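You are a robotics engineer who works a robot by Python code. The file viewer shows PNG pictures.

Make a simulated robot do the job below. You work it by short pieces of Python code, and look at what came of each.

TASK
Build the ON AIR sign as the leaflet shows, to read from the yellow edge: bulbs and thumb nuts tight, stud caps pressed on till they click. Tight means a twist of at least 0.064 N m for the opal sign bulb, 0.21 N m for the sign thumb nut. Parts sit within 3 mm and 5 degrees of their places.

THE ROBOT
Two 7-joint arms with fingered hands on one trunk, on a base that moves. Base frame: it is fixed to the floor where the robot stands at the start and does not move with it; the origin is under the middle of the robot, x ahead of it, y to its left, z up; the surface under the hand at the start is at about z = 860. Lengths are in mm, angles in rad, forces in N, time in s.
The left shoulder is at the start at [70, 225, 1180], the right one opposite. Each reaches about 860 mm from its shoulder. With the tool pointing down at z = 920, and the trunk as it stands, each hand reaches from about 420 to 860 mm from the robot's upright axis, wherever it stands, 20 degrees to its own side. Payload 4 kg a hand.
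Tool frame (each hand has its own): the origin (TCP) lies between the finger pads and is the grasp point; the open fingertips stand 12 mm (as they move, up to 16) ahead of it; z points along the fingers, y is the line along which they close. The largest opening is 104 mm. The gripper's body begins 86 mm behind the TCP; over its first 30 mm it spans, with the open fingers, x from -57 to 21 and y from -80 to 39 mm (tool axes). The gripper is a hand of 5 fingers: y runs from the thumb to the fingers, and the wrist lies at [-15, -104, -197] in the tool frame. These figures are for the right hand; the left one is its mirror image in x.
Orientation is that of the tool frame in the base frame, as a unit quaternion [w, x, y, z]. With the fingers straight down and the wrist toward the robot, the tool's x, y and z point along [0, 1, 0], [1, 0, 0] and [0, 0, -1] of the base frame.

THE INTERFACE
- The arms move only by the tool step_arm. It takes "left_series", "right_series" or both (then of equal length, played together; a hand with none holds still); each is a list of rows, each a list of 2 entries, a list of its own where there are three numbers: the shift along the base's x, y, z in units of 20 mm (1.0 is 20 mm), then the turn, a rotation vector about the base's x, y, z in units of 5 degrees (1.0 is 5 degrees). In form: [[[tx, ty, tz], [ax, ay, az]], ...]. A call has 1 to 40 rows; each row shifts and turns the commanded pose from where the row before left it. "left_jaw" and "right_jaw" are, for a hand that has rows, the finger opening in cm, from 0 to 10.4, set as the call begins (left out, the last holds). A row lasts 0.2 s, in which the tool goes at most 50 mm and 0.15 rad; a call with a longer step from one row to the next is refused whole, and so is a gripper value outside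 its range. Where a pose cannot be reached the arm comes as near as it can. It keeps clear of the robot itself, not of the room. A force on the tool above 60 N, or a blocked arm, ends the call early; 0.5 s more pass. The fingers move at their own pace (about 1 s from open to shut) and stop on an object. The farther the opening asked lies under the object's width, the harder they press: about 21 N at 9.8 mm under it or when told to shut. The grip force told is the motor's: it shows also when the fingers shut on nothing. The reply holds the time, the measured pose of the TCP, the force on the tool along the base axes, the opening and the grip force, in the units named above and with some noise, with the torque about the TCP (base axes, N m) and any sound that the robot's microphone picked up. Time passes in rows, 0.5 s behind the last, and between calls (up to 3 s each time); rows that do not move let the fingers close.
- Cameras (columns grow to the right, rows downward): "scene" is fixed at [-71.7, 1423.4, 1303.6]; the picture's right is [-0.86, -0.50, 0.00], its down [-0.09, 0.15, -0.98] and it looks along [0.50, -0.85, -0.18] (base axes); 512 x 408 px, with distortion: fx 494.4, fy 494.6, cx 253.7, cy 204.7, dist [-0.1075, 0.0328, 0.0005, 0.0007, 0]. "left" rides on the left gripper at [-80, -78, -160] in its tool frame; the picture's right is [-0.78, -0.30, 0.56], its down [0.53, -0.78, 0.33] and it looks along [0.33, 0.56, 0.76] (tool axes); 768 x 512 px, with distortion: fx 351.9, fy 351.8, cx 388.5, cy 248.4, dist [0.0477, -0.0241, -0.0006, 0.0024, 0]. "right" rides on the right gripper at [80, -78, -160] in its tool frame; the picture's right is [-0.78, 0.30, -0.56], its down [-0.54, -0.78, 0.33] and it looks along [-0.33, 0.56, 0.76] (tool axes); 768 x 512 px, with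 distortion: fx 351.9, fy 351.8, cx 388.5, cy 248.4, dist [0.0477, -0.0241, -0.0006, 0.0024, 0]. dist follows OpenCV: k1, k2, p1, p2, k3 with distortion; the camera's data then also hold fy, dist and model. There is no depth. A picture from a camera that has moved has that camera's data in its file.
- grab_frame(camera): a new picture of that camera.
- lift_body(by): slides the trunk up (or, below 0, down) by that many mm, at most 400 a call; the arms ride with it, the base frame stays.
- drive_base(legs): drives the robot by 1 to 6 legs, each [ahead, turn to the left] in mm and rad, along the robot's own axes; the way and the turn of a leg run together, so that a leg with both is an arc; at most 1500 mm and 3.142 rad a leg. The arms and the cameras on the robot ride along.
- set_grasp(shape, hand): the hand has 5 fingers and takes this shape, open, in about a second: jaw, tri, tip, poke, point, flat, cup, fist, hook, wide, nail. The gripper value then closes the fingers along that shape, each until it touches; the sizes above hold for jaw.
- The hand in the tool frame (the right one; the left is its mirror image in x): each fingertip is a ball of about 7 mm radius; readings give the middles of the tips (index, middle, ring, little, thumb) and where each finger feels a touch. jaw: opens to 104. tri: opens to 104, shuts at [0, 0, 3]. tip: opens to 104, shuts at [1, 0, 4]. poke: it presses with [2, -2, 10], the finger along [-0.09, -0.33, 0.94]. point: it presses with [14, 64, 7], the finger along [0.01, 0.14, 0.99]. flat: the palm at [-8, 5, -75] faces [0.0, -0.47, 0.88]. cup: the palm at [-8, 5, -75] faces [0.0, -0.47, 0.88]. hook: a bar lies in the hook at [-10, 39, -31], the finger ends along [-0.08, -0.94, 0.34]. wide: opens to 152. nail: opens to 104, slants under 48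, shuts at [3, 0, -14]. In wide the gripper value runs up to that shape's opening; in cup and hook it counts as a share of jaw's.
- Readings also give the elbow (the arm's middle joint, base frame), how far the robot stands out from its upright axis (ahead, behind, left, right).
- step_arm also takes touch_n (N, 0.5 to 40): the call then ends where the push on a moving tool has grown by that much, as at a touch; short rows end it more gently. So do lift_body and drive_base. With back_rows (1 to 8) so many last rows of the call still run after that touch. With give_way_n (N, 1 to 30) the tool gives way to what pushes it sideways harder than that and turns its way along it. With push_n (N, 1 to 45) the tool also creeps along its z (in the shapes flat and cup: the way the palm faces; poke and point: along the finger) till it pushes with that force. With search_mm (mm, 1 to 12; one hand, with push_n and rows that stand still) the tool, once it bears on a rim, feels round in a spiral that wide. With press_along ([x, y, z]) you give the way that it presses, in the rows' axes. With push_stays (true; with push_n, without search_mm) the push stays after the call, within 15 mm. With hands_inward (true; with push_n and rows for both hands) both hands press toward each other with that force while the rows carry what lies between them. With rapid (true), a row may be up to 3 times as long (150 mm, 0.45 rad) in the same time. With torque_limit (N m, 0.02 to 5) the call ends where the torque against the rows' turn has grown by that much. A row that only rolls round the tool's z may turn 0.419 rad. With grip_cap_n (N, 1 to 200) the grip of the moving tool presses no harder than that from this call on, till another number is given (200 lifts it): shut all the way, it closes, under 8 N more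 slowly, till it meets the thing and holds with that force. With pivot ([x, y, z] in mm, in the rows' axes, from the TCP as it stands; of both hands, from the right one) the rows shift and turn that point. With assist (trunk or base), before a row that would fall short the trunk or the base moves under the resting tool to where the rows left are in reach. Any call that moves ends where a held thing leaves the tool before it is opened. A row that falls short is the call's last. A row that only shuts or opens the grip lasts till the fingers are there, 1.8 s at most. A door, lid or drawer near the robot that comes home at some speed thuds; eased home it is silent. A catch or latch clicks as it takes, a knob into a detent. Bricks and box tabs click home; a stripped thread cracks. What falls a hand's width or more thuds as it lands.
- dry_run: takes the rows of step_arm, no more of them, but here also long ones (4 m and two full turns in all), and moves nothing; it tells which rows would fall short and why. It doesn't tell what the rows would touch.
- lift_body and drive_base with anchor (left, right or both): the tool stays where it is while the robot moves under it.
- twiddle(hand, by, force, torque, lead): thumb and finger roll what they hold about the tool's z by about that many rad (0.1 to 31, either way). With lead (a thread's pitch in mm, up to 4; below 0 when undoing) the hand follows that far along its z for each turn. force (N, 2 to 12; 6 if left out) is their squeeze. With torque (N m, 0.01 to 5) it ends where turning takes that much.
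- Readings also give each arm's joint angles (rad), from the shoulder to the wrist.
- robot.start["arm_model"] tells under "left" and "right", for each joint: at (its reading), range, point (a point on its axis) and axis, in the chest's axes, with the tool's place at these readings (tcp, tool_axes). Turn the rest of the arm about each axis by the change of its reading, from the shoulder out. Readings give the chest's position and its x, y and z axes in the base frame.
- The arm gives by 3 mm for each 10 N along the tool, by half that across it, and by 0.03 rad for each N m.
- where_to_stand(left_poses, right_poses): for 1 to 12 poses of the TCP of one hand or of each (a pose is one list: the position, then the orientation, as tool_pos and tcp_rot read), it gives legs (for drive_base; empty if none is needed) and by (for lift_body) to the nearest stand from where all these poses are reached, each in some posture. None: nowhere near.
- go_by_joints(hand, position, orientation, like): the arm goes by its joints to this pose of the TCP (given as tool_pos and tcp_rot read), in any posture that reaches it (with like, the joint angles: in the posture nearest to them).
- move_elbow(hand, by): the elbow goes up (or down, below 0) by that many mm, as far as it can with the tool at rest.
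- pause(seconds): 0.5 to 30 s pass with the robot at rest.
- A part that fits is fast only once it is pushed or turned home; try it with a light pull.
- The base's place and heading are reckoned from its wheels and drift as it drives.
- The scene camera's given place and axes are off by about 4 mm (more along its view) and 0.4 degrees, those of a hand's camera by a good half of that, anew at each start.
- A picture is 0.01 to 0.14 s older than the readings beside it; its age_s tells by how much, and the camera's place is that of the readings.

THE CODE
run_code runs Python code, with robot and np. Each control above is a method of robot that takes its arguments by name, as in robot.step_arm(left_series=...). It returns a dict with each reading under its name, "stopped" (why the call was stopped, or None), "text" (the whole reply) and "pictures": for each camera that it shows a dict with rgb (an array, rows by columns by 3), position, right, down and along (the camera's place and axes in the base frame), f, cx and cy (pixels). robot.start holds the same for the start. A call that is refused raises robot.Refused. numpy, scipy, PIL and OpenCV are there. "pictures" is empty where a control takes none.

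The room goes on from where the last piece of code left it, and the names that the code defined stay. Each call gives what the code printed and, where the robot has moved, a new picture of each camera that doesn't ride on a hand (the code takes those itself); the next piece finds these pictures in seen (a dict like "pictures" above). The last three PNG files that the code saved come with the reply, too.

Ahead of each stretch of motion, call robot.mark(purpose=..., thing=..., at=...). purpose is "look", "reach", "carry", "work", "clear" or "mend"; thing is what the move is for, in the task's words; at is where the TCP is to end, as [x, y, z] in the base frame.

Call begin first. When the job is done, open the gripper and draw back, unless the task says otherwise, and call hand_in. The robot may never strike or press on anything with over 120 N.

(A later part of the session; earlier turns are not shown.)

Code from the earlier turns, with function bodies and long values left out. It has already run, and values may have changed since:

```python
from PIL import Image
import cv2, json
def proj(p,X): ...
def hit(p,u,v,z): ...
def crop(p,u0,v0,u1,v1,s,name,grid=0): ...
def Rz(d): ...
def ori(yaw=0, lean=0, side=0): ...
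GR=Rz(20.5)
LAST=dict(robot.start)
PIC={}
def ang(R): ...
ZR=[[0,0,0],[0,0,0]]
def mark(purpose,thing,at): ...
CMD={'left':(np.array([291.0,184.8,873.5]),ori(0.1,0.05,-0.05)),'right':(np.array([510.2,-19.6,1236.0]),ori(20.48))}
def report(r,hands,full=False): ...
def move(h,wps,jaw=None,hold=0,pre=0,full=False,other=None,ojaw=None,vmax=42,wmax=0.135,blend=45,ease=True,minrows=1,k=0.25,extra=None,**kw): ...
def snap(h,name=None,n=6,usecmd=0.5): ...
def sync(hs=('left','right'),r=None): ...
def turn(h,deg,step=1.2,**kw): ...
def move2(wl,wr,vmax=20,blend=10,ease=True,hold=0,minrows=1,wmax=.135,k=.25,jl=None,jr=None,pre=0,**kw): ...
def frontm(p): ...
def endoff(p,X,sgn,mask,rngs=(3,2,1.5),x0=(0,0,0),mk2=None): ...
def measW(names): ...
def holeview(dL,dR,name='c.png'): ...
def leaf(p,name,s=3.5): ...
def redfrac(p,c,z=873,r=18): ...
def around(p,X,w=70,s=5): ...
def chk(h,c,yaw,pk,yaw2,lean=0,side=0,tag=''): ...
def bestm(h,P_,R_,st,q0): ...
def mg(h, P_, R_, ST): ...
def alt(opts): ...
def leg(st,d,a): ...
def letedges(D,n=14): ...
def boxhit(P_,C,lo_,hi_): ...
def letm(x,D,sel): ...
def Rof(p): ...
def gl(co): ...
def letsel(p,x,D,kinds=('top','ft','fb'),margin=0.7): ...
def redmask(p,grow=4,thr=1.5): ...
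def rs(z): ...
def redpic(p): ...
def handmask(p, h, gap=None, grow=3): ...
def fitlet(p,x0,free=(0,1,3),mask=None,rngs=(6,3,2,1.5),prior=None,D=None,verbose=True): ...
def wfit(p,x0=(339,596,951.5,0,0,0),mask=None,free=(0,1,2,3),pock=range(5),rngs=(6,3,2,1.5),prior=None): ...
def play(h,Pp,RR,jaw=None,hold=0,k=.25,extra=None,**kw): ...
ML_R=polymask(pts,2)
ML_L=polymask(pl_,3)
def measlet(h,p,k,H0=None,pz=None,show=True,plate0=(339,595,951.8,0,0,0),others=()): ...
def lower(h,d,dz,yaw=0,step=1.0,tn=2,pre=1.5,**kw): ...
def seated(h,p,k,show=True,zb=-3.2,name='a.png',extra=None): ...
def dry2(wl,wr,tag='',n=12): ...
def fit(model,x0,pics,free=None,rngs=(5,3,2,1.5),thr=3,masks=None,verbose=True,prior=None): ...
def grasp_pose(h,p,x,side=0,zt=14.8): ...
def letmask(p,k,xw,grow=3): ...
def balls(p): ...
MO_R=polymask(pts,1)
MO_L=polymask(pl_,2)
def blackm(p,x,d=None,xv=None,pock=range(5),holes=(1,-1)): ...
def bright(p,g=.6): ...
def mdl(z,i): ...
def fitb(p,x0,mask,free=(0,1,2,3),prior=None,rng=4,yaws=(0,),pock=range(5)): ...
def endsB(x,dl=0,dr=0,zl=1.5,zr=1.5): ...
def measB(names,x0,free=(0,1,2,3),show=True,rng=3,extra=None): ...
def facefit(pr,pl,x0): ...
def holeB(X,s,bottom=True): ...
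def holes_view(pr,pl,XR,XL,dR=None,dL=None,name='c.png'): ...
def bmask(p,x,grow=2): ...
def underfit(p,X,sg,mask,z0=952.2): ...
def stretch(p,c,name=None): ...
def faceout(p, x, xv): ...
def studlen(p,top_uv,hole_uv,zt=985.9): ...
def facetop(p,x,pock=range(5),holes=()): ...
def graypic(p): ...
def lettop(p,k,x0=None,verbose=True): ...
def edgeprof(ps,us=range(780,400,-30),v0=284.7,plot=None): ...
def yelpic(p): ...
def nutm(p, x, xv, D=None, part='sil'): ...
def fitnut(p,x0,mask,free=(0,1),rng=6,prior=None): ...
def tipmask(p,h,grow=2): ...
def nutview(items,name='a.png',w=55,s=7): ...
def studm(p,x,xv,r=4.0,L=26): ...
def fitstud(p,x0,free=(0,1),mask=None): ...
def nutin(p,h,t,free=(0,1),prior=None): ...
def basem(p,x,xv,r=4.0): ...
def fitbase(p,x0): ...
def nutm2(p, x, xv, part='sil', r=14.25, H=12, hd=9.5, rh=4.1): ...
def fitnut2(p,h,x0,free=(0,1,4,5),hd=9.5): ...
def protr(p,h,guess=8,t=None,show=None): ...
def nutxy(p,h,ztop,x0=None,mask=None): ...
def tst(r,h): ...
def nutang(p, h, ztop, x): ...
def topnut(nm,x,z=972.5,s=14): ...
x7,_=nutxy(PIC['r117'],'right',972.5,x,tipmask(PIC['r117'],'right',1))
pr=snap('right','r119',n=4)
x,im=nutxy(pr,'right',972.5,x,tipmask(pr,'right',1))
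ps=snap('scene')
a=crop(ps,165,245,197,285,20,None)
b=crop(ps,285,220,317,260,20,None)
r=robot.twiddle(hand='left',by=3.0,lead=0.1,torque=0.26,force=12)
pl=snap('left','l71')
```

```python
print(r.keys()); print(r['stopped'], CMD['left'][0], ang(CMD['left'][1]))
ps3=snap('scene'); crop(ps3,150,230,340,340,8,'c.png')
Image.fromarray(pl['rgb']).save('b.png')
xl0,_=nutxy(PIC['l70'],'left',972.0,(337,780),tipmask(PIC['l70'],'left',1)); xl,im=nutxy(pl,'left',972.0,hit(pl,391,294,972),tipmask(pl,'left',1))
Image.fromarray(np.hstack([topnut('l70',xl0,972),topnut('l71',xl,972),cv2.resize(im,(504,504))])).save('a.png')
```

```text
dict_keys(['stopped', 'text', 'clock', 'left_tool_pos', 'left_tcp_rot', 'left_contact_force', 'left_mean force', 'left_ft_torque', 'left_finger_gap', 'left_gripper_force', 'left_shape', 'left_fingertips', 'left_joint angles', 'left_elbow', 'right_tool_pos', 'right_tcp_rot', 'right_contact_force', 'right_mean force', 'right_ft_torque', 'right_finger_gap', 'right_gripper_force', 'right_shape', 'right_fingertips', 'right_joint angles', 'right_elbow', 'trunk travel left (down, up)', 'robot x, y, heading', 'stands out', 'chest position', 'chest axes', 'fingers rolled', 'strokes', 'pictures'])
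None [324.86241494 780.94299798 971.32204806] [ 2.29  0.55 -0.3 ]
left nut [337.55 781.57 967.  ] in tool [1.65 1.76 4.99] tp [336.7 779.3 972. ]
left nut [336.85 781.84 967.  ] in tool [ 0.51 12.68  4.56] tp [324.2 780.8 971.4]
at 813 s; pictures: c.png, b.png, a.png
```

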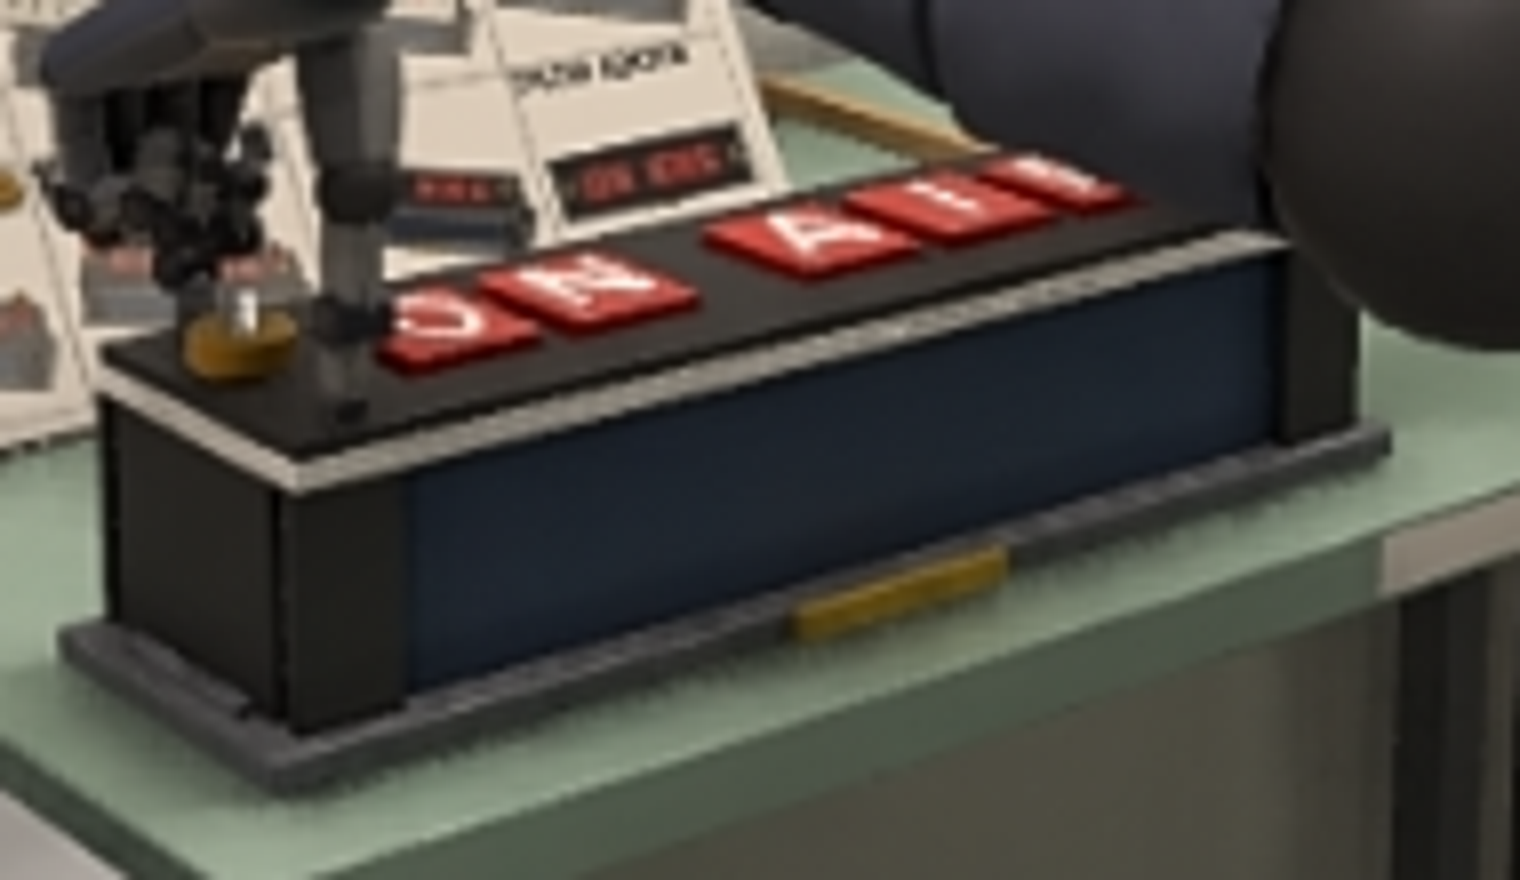

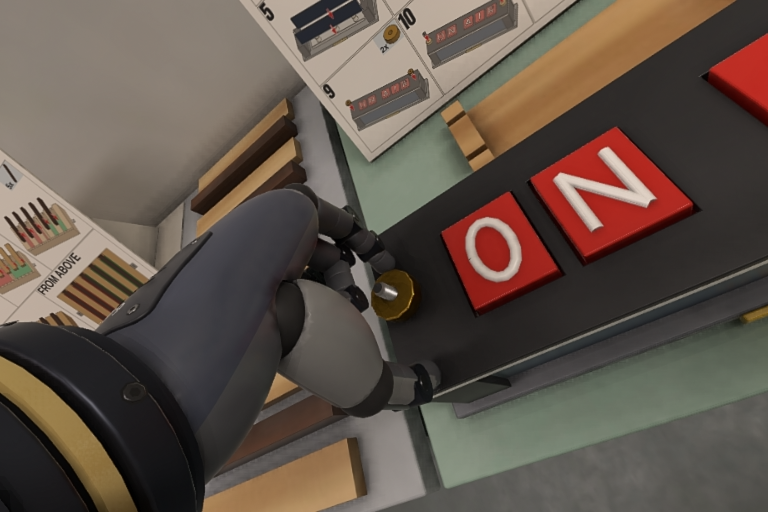

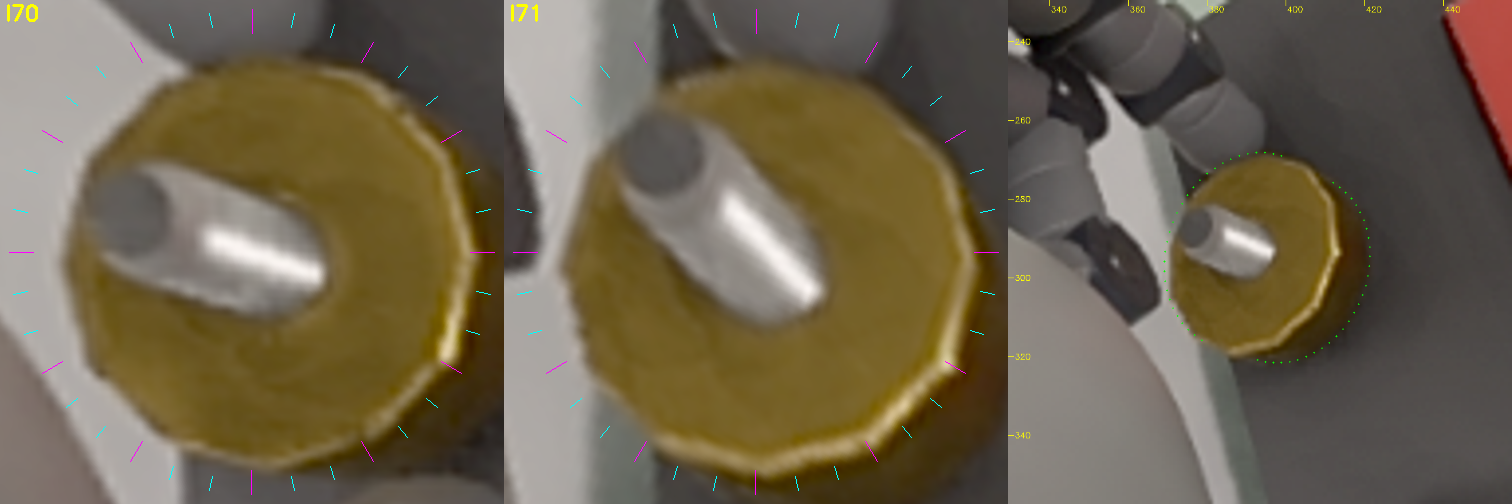

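```python
def tighten(h,d,yaw0,deg,cap=14,lim=0.26,step=2.5):
    P_,R_=CMD[h]; mark('work','sign thumb nut',P_+R_@np.array(d))
    r=move(h,[(P_+R_@np.array(d),ori(yaw0))],jaw=0,grip_cap_n=cap,hold=7,k=0); tst(r,h)
    F=CMD[h][1].T@(GR@np.array(r[h+'_mean force'])) if h+'_mean force' in r else 0
    if abs(F[0])>2.5: print('side force'); return r
    r=turn(h,deg,step=step,torque_limit=lim,k=0); tst(r,h)
    return r
r=tighten('right',(-0.9,1.4,0.3),-15,17)
r2=robot.pause(seconds=0.5); print('T',r2['right_ft_torque'],r2['right_fingertips'])
pr=snap('right','r120',n=1)
r2=robot.step_arm(right_series=[ZR]*2,right_jaw=3.5); report(r2,['right'])
x,im=nutxy(pr,'right',972.5,x,tipmask(pr,'right',1)); Image.fromarray(np.hstack([topnut('r120',x),cv2.resize(im,(504,504))])).save('a.png')
```

```text
right_touch: [[6.7, 12.5, 4.2], [-5.9, 11.2, 3.5], -, -, [0.3, -16.9, 3.8]]
right W [337.3 411.3 972.7] [-14.99  -0.02   0.25] cmd [338.2 411.4 971.5] [-15.  -0.   0.] F [-0.6 -0.6 -0.1] T [ 0.001 -0.032 -0.01 ] gap 19.3 grip 14.0 elbow [ 360.  156. 1261.] t 815.0
  F tool [-0.5 -0.1 -0.2] tips [[8.8, 15.9, 4.2], [-8.4, 15.7, 4.5], [0.2, -20.3, 2.4]]
   right_touch: [[7.9, 12.2, 4.8], [-6.8, 10.1, 4.7], -, -, [-1.0, -15.8, 2.8]]
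right W [336.8 410.5 971.6] [-31.74   0.32   0.26] cmd [338.2 411.4 971.5] [-32.  -0.   0.] F [-2.6 -1.7 -0.2] T [-0.022  0.002  0.2  ] gap 18.9 grip 13.6 elbow [ 349.  181. 1263.] t 817.3
  F tool [-2.8 -1.3  0.2] tips [[8.8, 15.9, 4.2], [-10.4, 15.3, 3.9], [-2.1, -21.9, 2.5]]
T [-0.02, -0.01, 0.21] [[8.8, 15.9, 4.2], [-8.9, 14.6, 4.3], [-25.2, -5.1, -65.2], [-37.0, -5.5, -70.9], [-2.1, -21.9, 2.5]]
right W [337.6 412.4 972.5] [-32.12   0.17   0.23] cmd [338.2 411.4 971.5] [-32.  -0.   0.] F [ 0.4 -0.3  0.3] T [0.021 0.029 0.01 ] gap 34.2 grip 0.0 elbow [ 354.  181. 1263.] t 819.4
right nut [336.65 412.02 967.5 ] in tool [ 1.32 -0.85  4.22] tp [336.7 410.4 971.7]
at 819 s; pictures: scene, a.png
```

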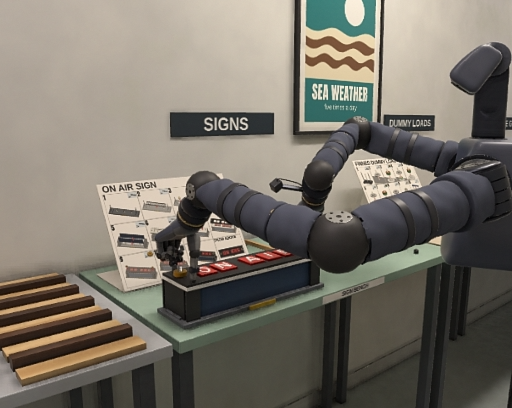

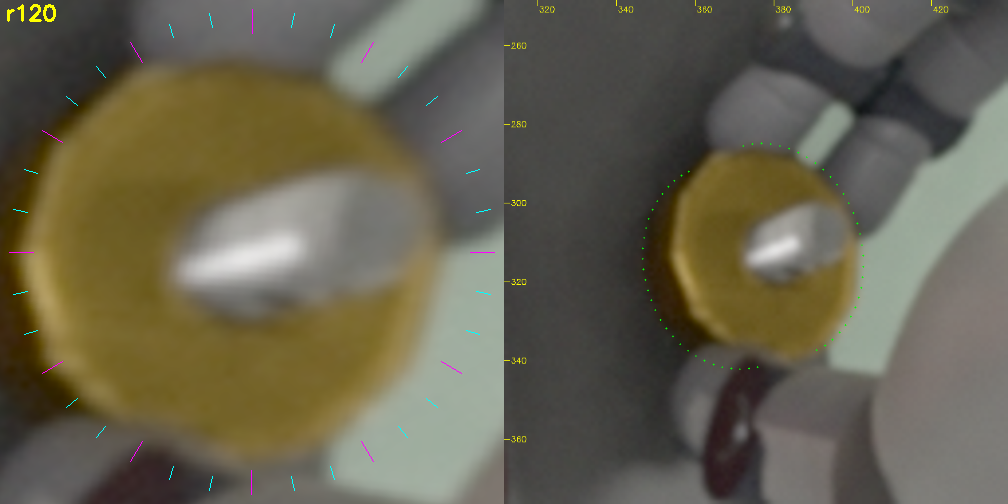

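```python
def twist(h,d,yaw0,deg,cap=19,lim=0.27,step=4,dx=0.,hold=7,jaw=35,pre=None):
    P_,R_=CMD[h]; P1=P_+R_@np.array(d); mark('work','sign thumb nut',P1)
    if abs(ang(R_)[0]-yaw0)>4 or np.linalg.norm(d)>2: move(h,[(P1,ori(yaw0))],k=0)
    r=move(h,[(P1,ori(yaw0))],jaw=0,grip_cap_n=cap,hold=hold,k=0); tst(r,h)
    F=CMD[h][1].T@(GR@np.array(r[h+'_mean force']))
    if abs(F[0])<3:
        P_,R_=CMD[h]
        r=move(h,[(P_+R_[:,0]*dx,Rz(-deg)@R_)],wmax=np.radians(step),ease=False,torque_limit=lim,k=0); tst(r,h)
    else: print('side force, no turn')
    p=snap(h,None,n=1)
    r2=robot.step_arm(**{h+'_series':[ZR]*2,h+'_jaw':jaw/10}); report(r2,[h]); return r,p
r,p=twist('right',(0.4,0,0),-15,13,cap=19,lim=0.27,step=3.3,dx=0.8)
PIC['r121']=p
x,im=nutxy(p,'right',972.5,x,tipmask(p,'right',1)); Image.fromarray(np.hstack([topnut('r121',x),cv2.resize(im,(504,504))])).save('a.png')
```

```text
right W [338.5 412.7 972.4] [-15.01   0.34   0.17] cmd [338.4 411.7 971.5] [-15.  -0.   0.] F [ 0.   0.8 -0.9] T [ 0.007 -0.019  0.   ] gap 34.2 grip 0.2 elbow [ 357.  156. 1269.] t 820.8
   right_touch: [[6.4, 11.1, 3.9], [-7.1, 11.3, 4.6], -, -, [-0.9, -17.2, 3.2]]
right W [338.4 412.8 972.2] [-15.06   0.29   0.16] cmd [338.4 411.7 971.5] [-15.  -0.   0.] F [-0.2 -0.1  0.1] T [ 0.013 -0.006  0.05 ] gap 20.9 grip 13.5 elbow [ 357.  156. 1269.] t 823.0
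  F tool [-0.1 -0.1 -0.1] tips [[8.8, 15.6, 4.1], [-8.5, 14.9, 4.0], [-0.2, -22.3, 3.0]]
   right_touch: [[7.2, 10.9, 3.9], [-8.4, 11.9, 4.4], -, -, [-3.0, -16.0, 2.3]]
right W [337.8 413.2 972.3] [-27.97   0.21   0.21] cmd [338.6 412.5 971.5] [-28.  -0.   0.] F [ 0.4 -1.3  0.9] T [-0.036 -0.046  0.14 ] gap 18.8 grip 19.2 elbow [ 350.  176. 1266.] t 824.3
  F tool [-1.   1.  -0.9] tips [[8.8, 15.6, 4.1], [-9.9, 15.7, 4.6], [-3.6, -20.6, 1.9]]
right W [338.  412.5 972.5] [-27.97   0.21   0.1 ] cmd [338.6 412.5 971.5] [-28.  -0.   0.] F [-0.1  1.1 -0.5] T [0.002 0.022 0.02 ] gap 36.4 grip 0.0 elbow [ 354.  174. 1261.] t 826.0
right nut [336.59 411.79 967.5 ] in tool [-1.81 -0.45  4.79] tp [337.8 413.2 972.3]
at 826 s; pictures: scene, a.png
```

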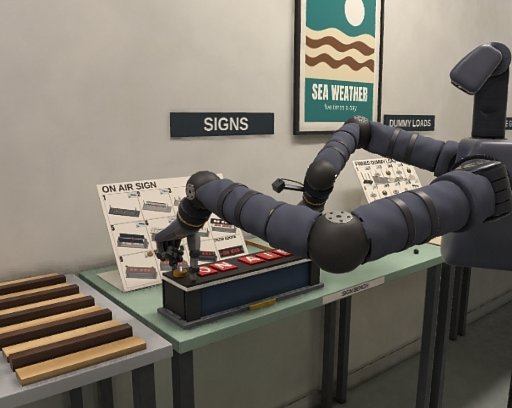

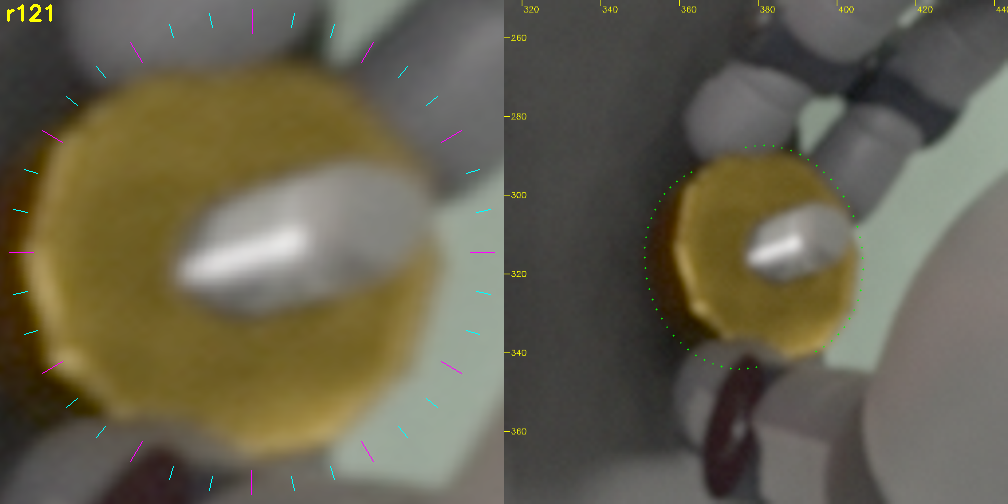

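```python
def windup(h,d,yaw0,cap=17,first=15,inc=3.5,mx=30,goal=0.26,jaw=35,dx=0.):
    P_,R_=CMD[h]; P1=P_+R_@np.array(d); mark('work','sign thumb nut',P1)
    if abs(ang(R_)[0]-yaw0)>4 or np.linalg.norm(d)>2: move(h,[(P1,ori(yaw0))],k=0)
    r=move(h,[(P1,ori(yaw0))],jaw=0,grip_cap_n=cap,hold=9,k=0); tst(r,h)
    F=CMD[h][1].T@(GR@np.array(r[h+'_mean force'])); log=[]; tot=0
    if abs(F[0])<3:
        while tot<mx:
            deg=first if tot==0 else inc; tot+=deg; P_,R_=CMD[h]
            r=move(h,[(P_+R_[:,0]*dx*deg,Rz(-deg)@R_)],wmax=np.radians(3.6),ease=False,k=0); tst(r,h)
            T=r[h+'_ft_torque'][2]; tx=r[h+'_fingertips'][4][0]; log.append((tot,T,tx))
            if abs(tx)>6.5: print('thumb off'); break
            if T>=goal:
                T2=robot.pause(seconds=0.5)[h+'_ft_torque'][2]; log.append((tot,T2,None))
                if T2>=goal-.03: break
    else: print('side force, no turn')
    p=snap(h,None,n=1)
    r2=robot.step_arm(**{h+'_series':[ZR]*2,h+'_jaw':jaw/10}); report(r2,[h]); print(log); return r,p
r,p=windup('right',(-0.2,0,0),-8)
PIC['r122']=p
x,im=nutxy(p,'right',972.5,x,tipmask(p,'right',1)); Image.fromarray(np.hstack([topnut('r122',x),cv2.resize(im,(504,504))])).save('a.png')
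```

```text
right W [338.1 413.1 973.1] [-8.1  -0.19  0.03] cmd [338.5 412.3 971.5] [-8. -0.  0.] F [-0.3  0.1 -0.5] T [ 0.026 -0.012 -0.02 ] gap 36.4 grip 0.1 elbow [ 362.  149. 1271.] t 827.3
   right_touch: [[6.2, 10.6, 3.4], [-6.9, 11.1, 4.5], -, -, [-1.0, -17.6, 3.1]]
right W [338.  413.3 973.1] [-8.11 -0.21  0.1 ] cmd [338.5 412.3 971.5] [-8. -0.  0.] F [-0.2  2.  -0.1] T [ 0.004 -0.009 -0.02 ] gap 22.2 grip 12.4 elbow [ 362.  149. 1271.] t 829.8
  F tool [0.8 0.2 0. ] tips [[8.6, 14.9, 3.7], [-9.2, 16.4, 4.5], [0.2, -22.4, 2.7]]
   right_touch: [[7.0, 9.7, 3.8], [-7.5, 12.3, 3.3], -, -, [-5.0, -16.5, 1.7]]
right W [338.6 414.1 972.8] [-22.85  -0.06   0.19] cmd [338.5 412.3 971.5] [-23.  -0.   0.] F [2.2 3.  0.3] T [-0.013  0.006  0.13 ] gap 20.0 grip 16.8 elbow [ 356.  166. 1265.] t 831.3
  F tool [ 3.6  0.9 -0.3] tips [[9.1, 13.7, 4.1], [-8.6, 16.3, 3.6], [-4.4, -21.1, 2.8]]
   right_touch: [[5.0, 9.5, 2.8], [-8.7, 11.0, 3.6], -, -, [-3.3, -16.0, 1.7]]
right W [339.5 414.4 972.6] [-26.09   0.1    0.14] cmd [338.5 412.3 971.5] [-26.5  -0.    0. ] F [2.2 1.  0.2] T [-0.009 -0.004  0.31 ] gap 20.6 grip 16.5 elbow [ 356.  172. 1261.] t 831.9
  F tool [ 1.9  1.5 -0.2] tips [[8.9, 13.6, 3.3], [-9.5, 17.4, 4.2], [-4.4, -21.1, 2.8]]
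right W [336.6 413.7 972.8] [-26.52  -0.     0.14] cmd [338.5 412.3 971.5] [-26.5  -0.    0. ] F [-1.  -0.8  0. ] T [-0.034 -0.023 -0.02 ] gap 34.1 grip 0.0 elbow [ 353.  172. 1264.] t 834.1
[(15, 0.13, -4.4), (18.5, 0.31, -4.4), (18.5, 0.3, None)]
right nut [337.34 411.17 967.5 ] in tool [-3.45 -0.31  5.1 ] tp [339.1 414.1 972.6]
at 834 s; pictures: scene, a.png
```

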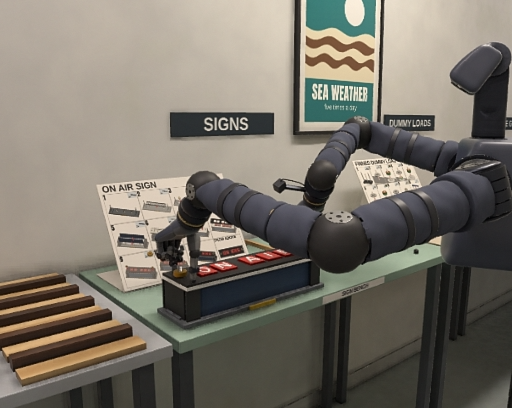

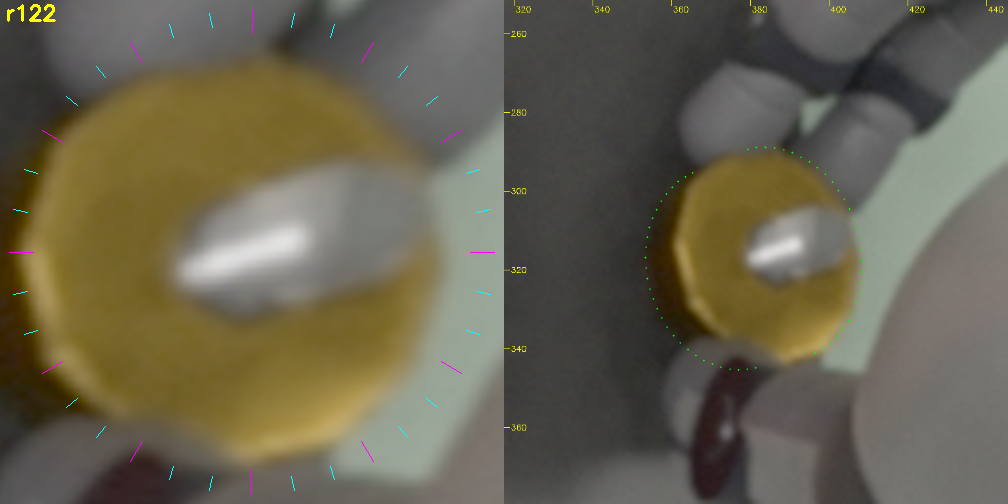

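```python
ims=[]
for k,X in enumerate((np.array([362,33,868.]),np.array([316,-117,868.]))):
    cands=[]
    for nm,p in PIC.items():
        if 'tp' not in p or 'rgb' not in p or nm[0] not in 'lr': continue
        uv=proj(p,X)[0]
        if not np.isfinite(uv).all() or not(30<uv[0]<738 and 30<uv[1]<482): continue
        d=X-p['position']; D=np.linalg.norm(d); el=np.degrees(np.arcsin(-d[2]/D)); zc=d@p['along']
        if zc<=0: continue
        u,v=uv.astype(int)
        if (MO_R if nm[0]=='r' else MO_L)[v,u] or (ML_R if nm[0]=='r' else ML_L)[v,u]: continue
        cands.append((round(el,1),round(D),round(zc),nm,k,int(u),int(v)))
    cands.sort(key=lambda c:c[2]); print([(c[3],c[0],c[2]) for c in cands[:14]])
    for c in cands[:8]:
        p=PIC[c[3]]; w=int(352*22/c[2]*1.2); u,v=c[5],c[6]
        im=crop(bright(p,.5),u-w,v-w,u+w,v+w,190/w,None); im=cv2.resize(im,(380,380)); cv2.putText(im,f'{k} {c[3]} {c[0]}',(5,20),0,.6,(255,255,0),2); ims.append(im)
while len(ims)%4: ims.append(np.zeros_like(ims[0]))
Image.fromarray(np.vstack([np.hstack(ims[i:i+4]) for i in range(0,len(ims),4)])).save('a.png')
crop(bright(PIC['l71'],.8),330,0,560,140,6,'b.png');
```

```text
[('l12', np.float64(68.1), 169), ('r4', np.float64(65.3), 185), ('l3', np.float64(45.6), 186), ('l4', np.float64(45.2), 186), ('r3', np.float64(65.4), 186), ('r76', np.float64(57.9), 198), ('l13', np.float64(71.2), 200), ('r75', np.float64(57.6), 200), ('l2', np.float64(48.8), 202), ('l11', np.float64(72.2), 218), ('r5', np.float64(69.9), 220), ('r74', np.float64(63.6), 237), ('r2', np.float64(71.6), 243), ('l1', np.float64(62.3), 268)]
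[]
at 834 s; pictures: a.png, b.png
```

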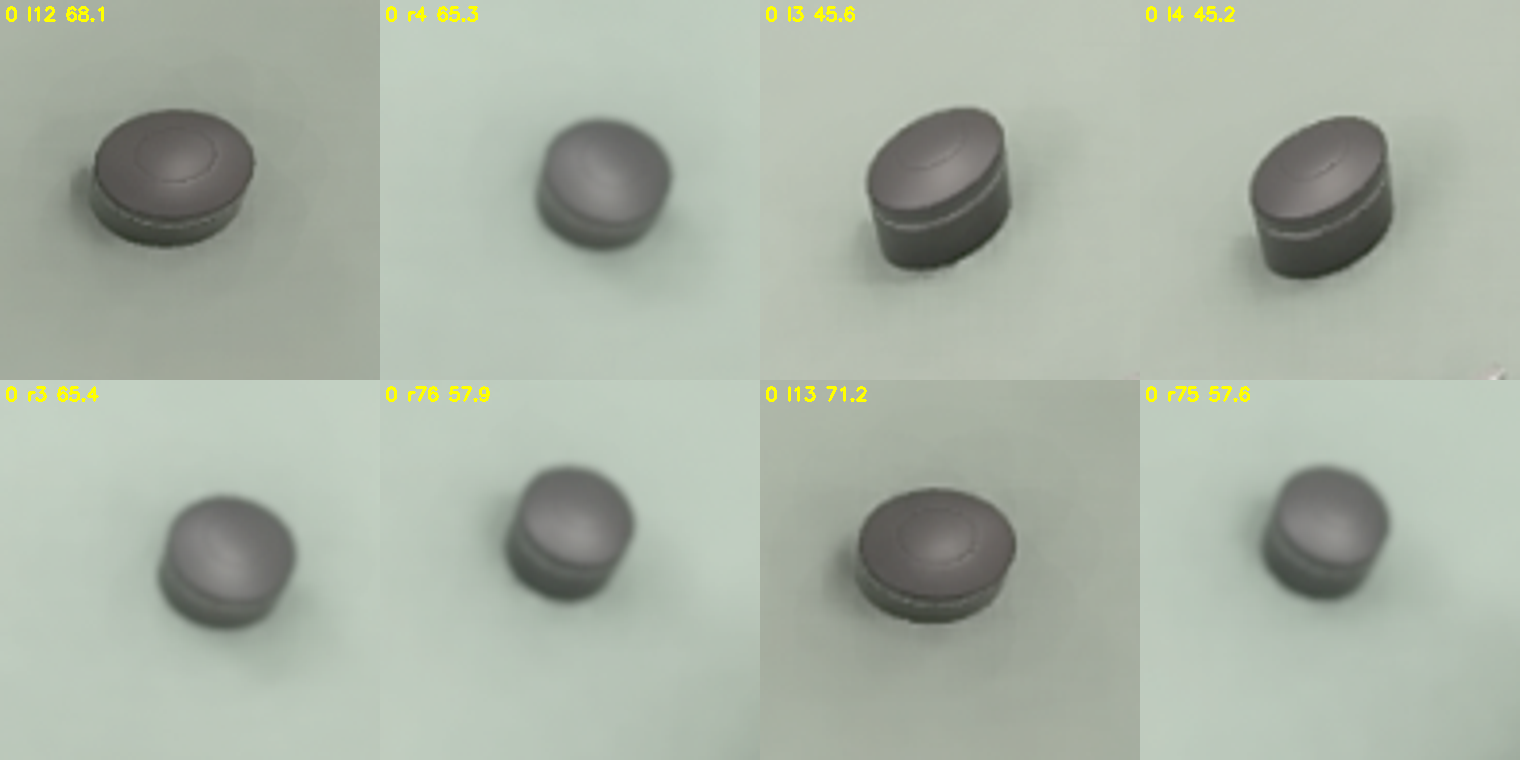

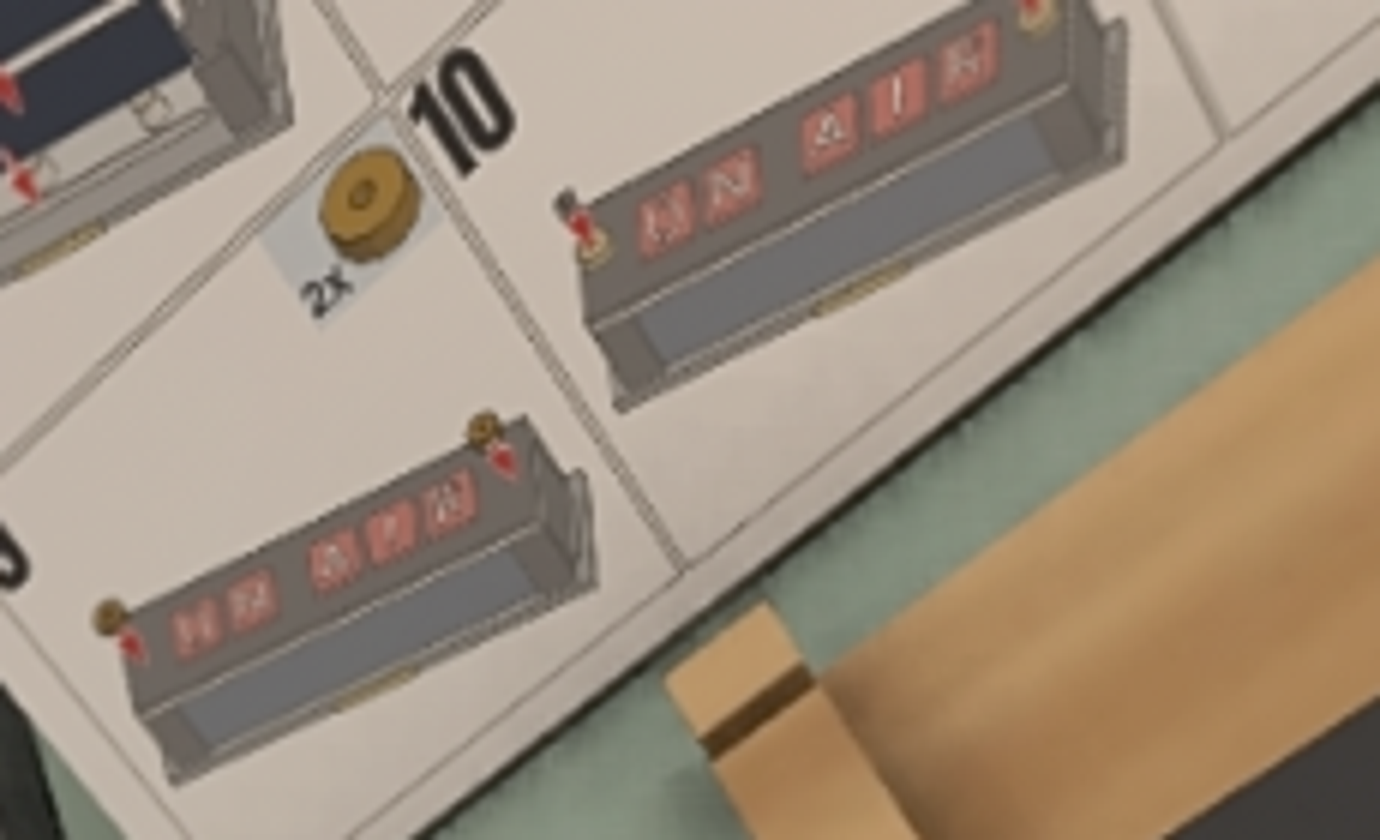

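```python
Pl,Rl=CMD['left']; Pr,Rr=CMD['right']
NL=xl[:2]+(Pl-pl['tp'])[:2]*0.5
up=np.r_[NL,1006]-ori(24)@np.array([0,-.6,0])
mark('mend','sign thumb nut',up)
r=move2([(Pl+[2,0,14],Rl),(up,ori(24))],[(Pr+[0,0,25],Rr),(Pr+[4,-6,40],Rr)],vmax=12,blend=8)
r=robot.set_grasp(shape='tri',hand='left'); report(r,['left']); print(r['left_fingertips'])
pl=snap('left','l72'); xl,im=nutxy(pl,'left',972.0,NL)
tgt=CMD['left'][0]+(xl[:3]-pl['tp'])*[1,1,0]-ori(24)@np.array([0,-.6,0]); tgt[2]=971.8; print(tgt)
mark('reach','sign thumb nut',tgt)
r=move('left',[(tgt+[0,0,18],ori(24)),(tgt,ori(24))],jaw=37,vmax=7,blend=5,touch_n=3); print(r['left_fingertips'])
pl=snap('left','l73'); xl,im2=nutxy(pl,'left',972.0,xl,tipmask(pl,'left',1)); Image.fromarray(np.hstack([im,im2])).save('a.png')
Image.fromarray(topnut('l73',xl,972)).save('b.png')
```

```text
left W [ 338.5  781.6 1006.1] [23.89  0.12  0.13] cmd [ 338.1  782.1 1006. ] [23.97  0.03  0.03] F [-0.4 -0.3  0. ] T [ 0.02  -0.025  0.02 ] gap 56.3 grip 0.1 elbow [ -68.  756. 1135.] t 835.7
right W [ 341.1  406.  1012.4] [-26.65   0.02   0.19] cmd [ 342.2  406.2 1011.9] [-26.54   0.01   0.05] F [ 1.1 -0.7 -0.6] T [0.009 0.004 0.01 ] gap 34.7 grip 0.0 elbow [ 351.  156. 1285.] t 835.7
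left W [ 338.6  782.  1005.5] [23.83  0.08  0.16] cmd [ 338.1  782.1 1006. ] [23.97  0.03  0.03] F [0.3 0.3 0.4] T [0.037 0.014 0.01 ] gap 94.3 grip 0.1 elbow [ -68.  756. 1135.] t 836.6
[[-9.6, 58.0, 2.6], [8.5, 53.4, 3.4], [24.6, -6.8, -55.0], [36.7, -9.4, -61.8], [1.1, -58.4, 2.5]]
left nut [337.2  781.82 967.  ] in tool [ 0.36 -1.36 38.53] tp [ 338.6  781.9 1005.5]
[337.25474218 782.22485221 971.8       ]
left W [337.2 782.5 972. ] [23.74  0.07  0.15] cmd [337.2 782.2 971.8] [23.94  0.02  0.04] F [ 0.4 -0.7  0.1] T [ 0.004 -0.009  0.02 ] gap 38.3 grip 0.1 elbow [ -71.  749. 1119.] t 839.6
[[-8.7, 25.0, 4.0], [8.9, 24.5, 3.8], [24.6, -6.8, -55.0], [36.7, -9.4, -61.8], [-0.1, -26.0, 2.5]]
left nut [337.74 783.04 967.  ] in tool [0.26 0.72 5.  ] tp [337.2 782.5 972. ]
at 840 s; pictures: scene, a.png, b.png
```

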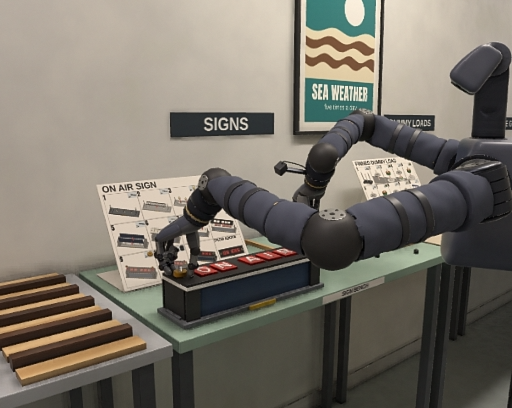

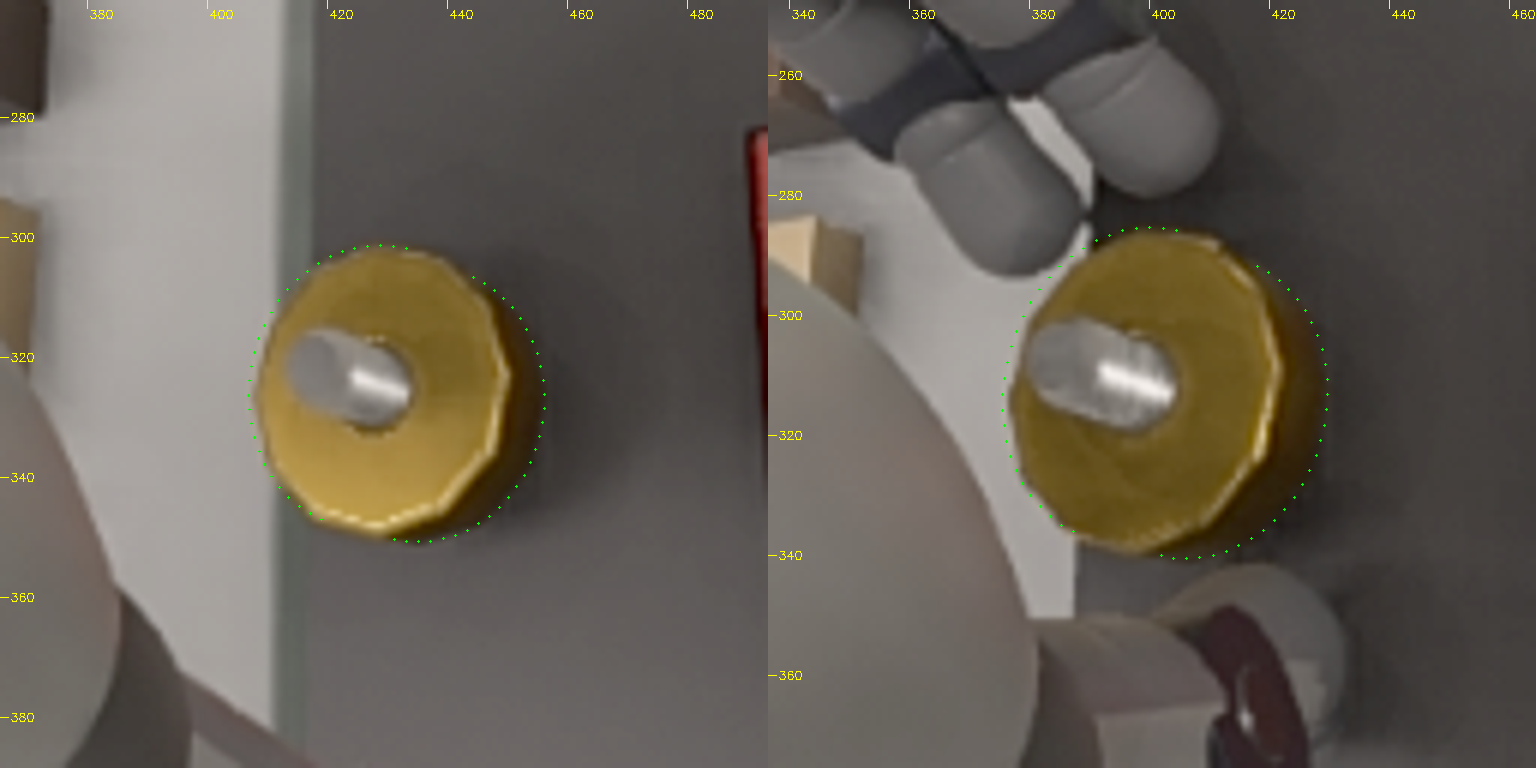

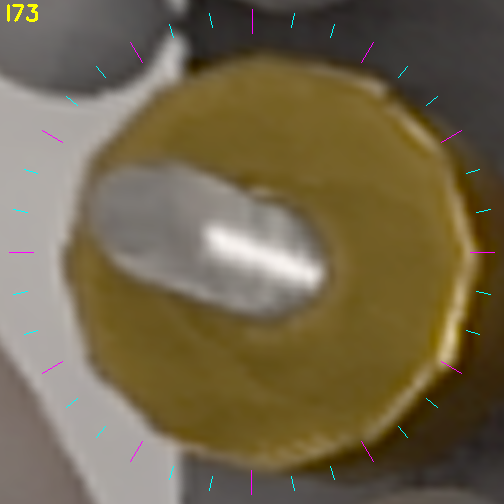

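```python
r,p=windup('left',(0.2,1.2,0),24,cap=17,first=14,inc=3,mx=27)
PIC['l74']=p
xl,im=nutxy(p,'left',972.0,xl,tipmask(p,'left',1)); Image.fromarray(np.hstack([topnut('l74',xl,972),cv2.resize(im,(504,504))])).save('a.png')
```

```text
left_touch: [[-6.4, 10.8, 4.2], [7.0, 11.3, 3.1], -, -, [0.2, -16.5, 3.5]]
left W [339.6 784.4 971.7] [23.81  0.13  0.17] cmd [338.2 782.8 971.8] [24. -0.  0.] F [ 1.2  0.9 -0.5] T [0.025 0.02  0.06 ] gap 23.2 grip 12.0 elbow [ -73.  749. 1117.] t 841.7
  F tool [ 0.   0.7 -0.1] tips [[-8.6, 15.1, 4.4], [8.4, 14.9, 3.5], [0.6, -22.1, 3.3]]
   left_touch: [[-6.9, 11.5, 3.7], [6.5, 10.0, 2.8], -, -, [-3.3, -16.6, 3.0]]
left W [337.7 783.8 973.2] [10.23  0.04 -0.15] cmd [338.2 782.8 971.8] [10. -0.  0.] F [ 1.9  0.8 -0.1] T [-0.002 -0.022  0.19 ] gap 21.1 grip 16.9 elbow [ -76.  752. 1119.] t 843.0
  F tool [0.5 2.  0.1] tips [[-8.5, 16.4, 4.4], [9.8, 13.8, 2.9], [-3.7, -20.6, 3.0]]
   left_touch: [[-7.7, 11.6, 4.1], [6.3, 11.0, 3.8], -, -, [-2.6, -16.5, 2.4]]
left W [338.5 784.7 973.6] [ 7.65  0.2  -0.16] cmd [338.2 782.8 971.8] [ 7. -0.  0.] F [ 1.7  1.5 -0.6] T [-0.021 -0.029  0.22 ] gap 20.4 grip 16.5 elbow [ -72.  750. 1123.] t 843.6
  F tool [1.3 1.9 0.6] tips [[-8.5, 16.4, 4.4], [9.0, 13.2, 3.9], [-3.7, -20.6, 3.0]]
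   left_touch: [[-7.1, 11.1, 3.4], [6.1, 10.2, 4.4], -, -, [-2.6, -17.3, 1.5]]
left W [339.4 783.6 971.1] [ 4.46  0.13 -0.26] cmd [338.2 782.8 971.8] [ 4. -0.  0.] F [-1.2  0.4  0.2] T [ 0.021 -0.056  0.24 ] gap 21.3 grip 17.0 elbow [ -68.  749. 1119.] t 844.2
  F tool [ 0.5 -1.2 -0.2] tips [[-8.5, 16.4, 4.4], [9.0, 13.2, 3.9], [-2.8, -22.0, 2.1]]
   left_touch: [[-6.3, 12.1, 4.3], [5.1, 10.1, 4.1], -, -, [-1.1, -16.9, 3.4]]
left W [339.2 783.7 972.7] [ 1.32  0.22 -0.1 ] cmd [338.2 782.8 971.8] [ 1. -0.  0.] F [ 0.7  1.1 -0.1] T [ 0.036 -0.04   0.2  ] gap 21.0 grip 16.8 elbow [ -70.  750. 1117.] t 844.8
  F tool [1.1 0.7 0.1] tips [[-8.5, 16.4, 4.4], [9.0, 13.2, 3.9], [-1.2, -22.3, 3.0]]
   left_touch: [[-8.1, 11.9, 4.2], [6.0, 11.7, 4.5], -, -, [-1.3, -17.6, 2.9]]
left W [338.9 783.7 973.2] [-1.6   0.16 -0.05] cmd [338.2 782.8 971.8] [-2. -0.  0.] F [ 1.7  1.4 -0.2] T [-0.004  0.009  0.26 ] gap 20.5 grip 16.9 elbow [ -68.  752. 1118.] t 845.4
  F tool [1.5 1.7 0.2] tips [[-8.5, 16.4, 4.4], [9.0, 13.2, 3.9], [-0.7, -22.0, 2.4]]
   left_touch: [[-8.2, 12.4, 3.8], [6.6, 10.4, 3.2], -, -, [2.5, -15.7, 1.4]]
left W [338.5 785.1 973.2] [-4.62  0.43 -0.05] cmd [338.2 782.8 971.8] [-5. -0.  0.] F [ 1.5  4.1 -0.6] T [-0.02  -0.061  0.17 ] gap 20.9 grip 17.1 elbow [ -65.  750. 1117.] t 846.6
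  F tool [4.2 1.1 0.6] tips [[-8.5, 16.4, 4.4], [9.0, 14.0, 3.5], [2.9, -21.1, 2.3]]
left W [337.5 784.4 972.3] [-4.75  0.42 -0.02] cmd [338.2 782.8 971.8] [-5. -0.  0.] F [0.1 0.  0.2] T [ 0.035 -0.008  0.02 ] gap 33.9 grip 0.2 elbow [ -65.  750. 1117.] t 848.7
[(14, 0.19, -3.7), (17, 0.22, -3.7), (20, 0.24, -2.8), (23, 0.2, -1.2), (26, 0.26, -0.7), (26, 0.21, None), (29, 0.17, 2.9)]
left nut [337.89 782.94 967.  ] in tool [-2.22 -0.48  6.22] tp [338.5 785.1 973.2]
at 849 s; pictures: scene, a.png
```

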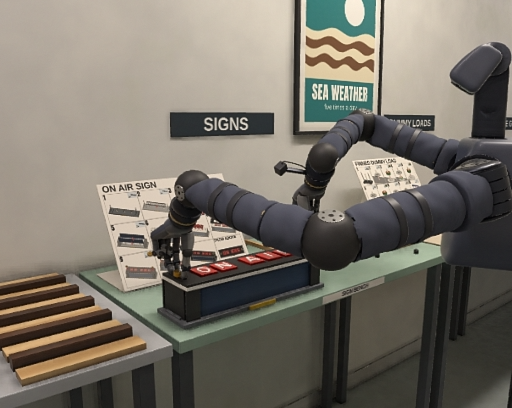

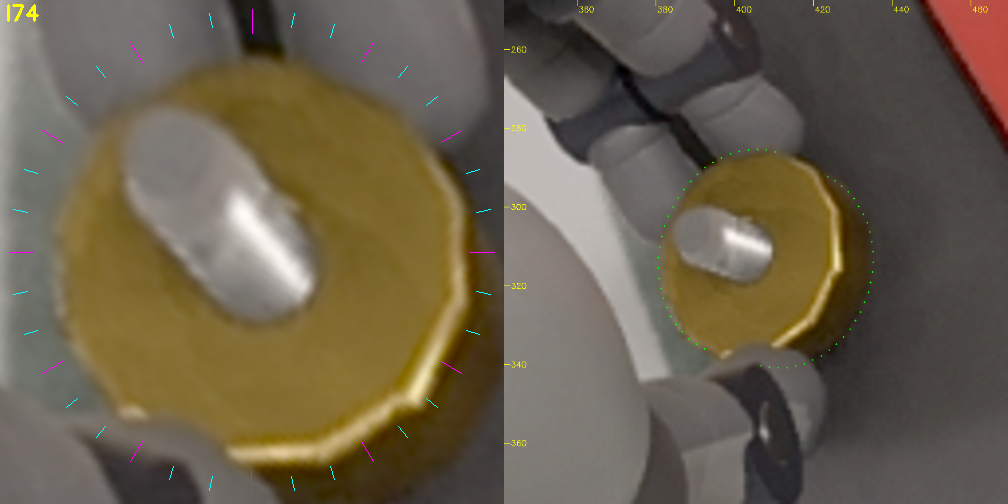

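```python
pl=snap('left','l75'); xl,im0=nutxy(pl,'left',972.0,xl,tipmask(pl,'left',1)); t0=topnut('l75',xl,972)
e=pl['tR'].T@(xl[:3]-pl['tp']); dW=pl['tR']@np.array([e[0],e[1],0])-ori(12)@np.array([0.0,-0.5,0]); d=CMD['left'][1].T@dW+[0,0,1.1]; print('shift',d)
r,p=windup('left',d,12,cap=20,first=14,inc=2.5,mx=23,goal=0.27)
PIC['l76']=p
xl,im=nutxy(p,'left',972.0,xl,tipmask(p,'left',1)); Image.fromarray(np.hstack([t0,topnut('l76',xl,972),cv2.resize(im,(504,504))])).save('a.png')
```

```text
left nut [337.   782.26 967.  ] in tool [-2.21 -0.31  5.33] tp [337.5 784.4 972.3]
shift [-2.06364     0.17375608  1.10132841]
left W [337.3 782.3 972.1] [12.04  0.33 -0.24] cmd [338.2 780.8 970.7] [12. -0.  0.] F [0.5 0.4 0.5] T [-0.016  0.015  0.02 ] gap 33.9 grip 0.1 elbow [ -73.  753. 1116.] t 850.1
   left_touch: [[-6.5, 12.0, 4.1], [8.1, 13.0, 4.0], -, -, [0.2, -15.7, 3.2]]
left W [339.4 782.8 972.3] [11.66  0.38 -0.09] cmd [338.2 780.8 970.7] [12. -0.  0.] F [-1.2  0.3 -0.3] T [-0.008 -0.035  0.   ] gap 18.0 grip 19.8 elbow [ -73.  753. 1116.] t 852.8
  F tool [-0.3 -0.4  0.1] tips [[-8.4, 15.1, 3.4], [8.2, 17.1, 4.3], [0.5, -22.0, 3.6]]
   left_touch: [[-7.4, 12.5, 3.4], [5.8, 11.2, 4.0], -, -, [-4.9, -15.7, 2.8]]
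left W [338.6 782.7 971.8] [-1.7   0.41 -0.01] cmd [338.2 780.8 970.7] [-2. -0.  0.] F [-0.5  3.9 -1. ] T [0.03  0.033 0.18 ] gap 18.1 grip 19.9 elbow [ -70.  749. 1116.] t 854.0
  F tool [ 3.9 -0.6  1. ] tips [[-7.9, 16.1, 3.5], [8.3, 14.9, 3.8], [-4.7, -22.0, 3.3]]
   left_touch: [[-7.9, 12.6, 4.4], [7.0, 12.2, 4.1], -, -, [-2.8, -16.8, 3.1]]
left W [336.4 782.9 971.8] [-3.9   0.17 -0.32] cmd [338.2 780.8 970.7] [-4.5 -0.   0. ] F [-0.4  2.3  1.3] T [0.018 0.039 0.23 ] gap 17.9 grip 20.5 elbow [ -67.  746. 1117.] t 854.6
  F tool [ 2.3 -0.6 -1.3] tips [[-9.8, 15.4, 3.9], [9.0, 15.5, 3.4], [-3.7, -19.9, 3.1]]
   left_touch: [[-8.4, 11.9, 4.1], [8.0, 12.6, 3.8], -, -, [-3.2, -15.8, 2.3]]
left W [336.2 781.8 972.5] [-6.43  0.04 -0.25] cmd [338.2 780.8 970.7] [-7. -0.  0.] F [-1.9 -0.2  0.2] T [0.029 0.064 0.26 ] gap 17.8 grip 19.9 elbow [ -65.  748. 1114.] t 855.3
  F tool [-0.4 -1.8 -0.2] tips [[-9.8, 15.4, 3.9], [10.5, 14.7, 4.3], [-3.7, -19.9, 3.1]]
   left_touch: [[-8.1, 11.0, 3.7], [8.6, 12.6, 3.3], -, -, [-1.9, -15.9, 3.9]]
left W [338.5 781.2 971.9] [-9.1   0.13 -0.31] cmd [338.2 780.8 970.7] [-9.5 -0.   0. ] F [-2.6 -0.1  0.4] T [-0.006 -0.013  0.32 ] gap 17.8 grip 19.7 elbow [ -61.  747. 1116.] t 855.9
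  F tool [-0.6 -2.6 -0.4] tips [[-9.8, 15.4, 3.9], [10.5, 14.7, 4.3], [-3.7, -19.9, 3.1]]
left W [337.2 783.3 972.2] [-9.65  0.14 -0.28] cmd [338.2 780.8 970.7] [-9.5 -0.   0. ] F [-0.3 -0.3  0. ] T [-0.025 -0.02  -0.02 ] gap 35.3 grip 0.0 elbow [ -62.  745. 1112.] t 858.1
[(14, 0.18, -4.7), (16.5, 0.23, -3.7), (19.0, 0.26, -3.7), (21.5, 0.32, -3.7), (21.5, 0.32, None)]
left nut [338.74 781.69 967.  ] in tool [0.78 0.15 4.93] tp [338.5 781.  971.9]
at 858 s; pictures: scene, a.png
```

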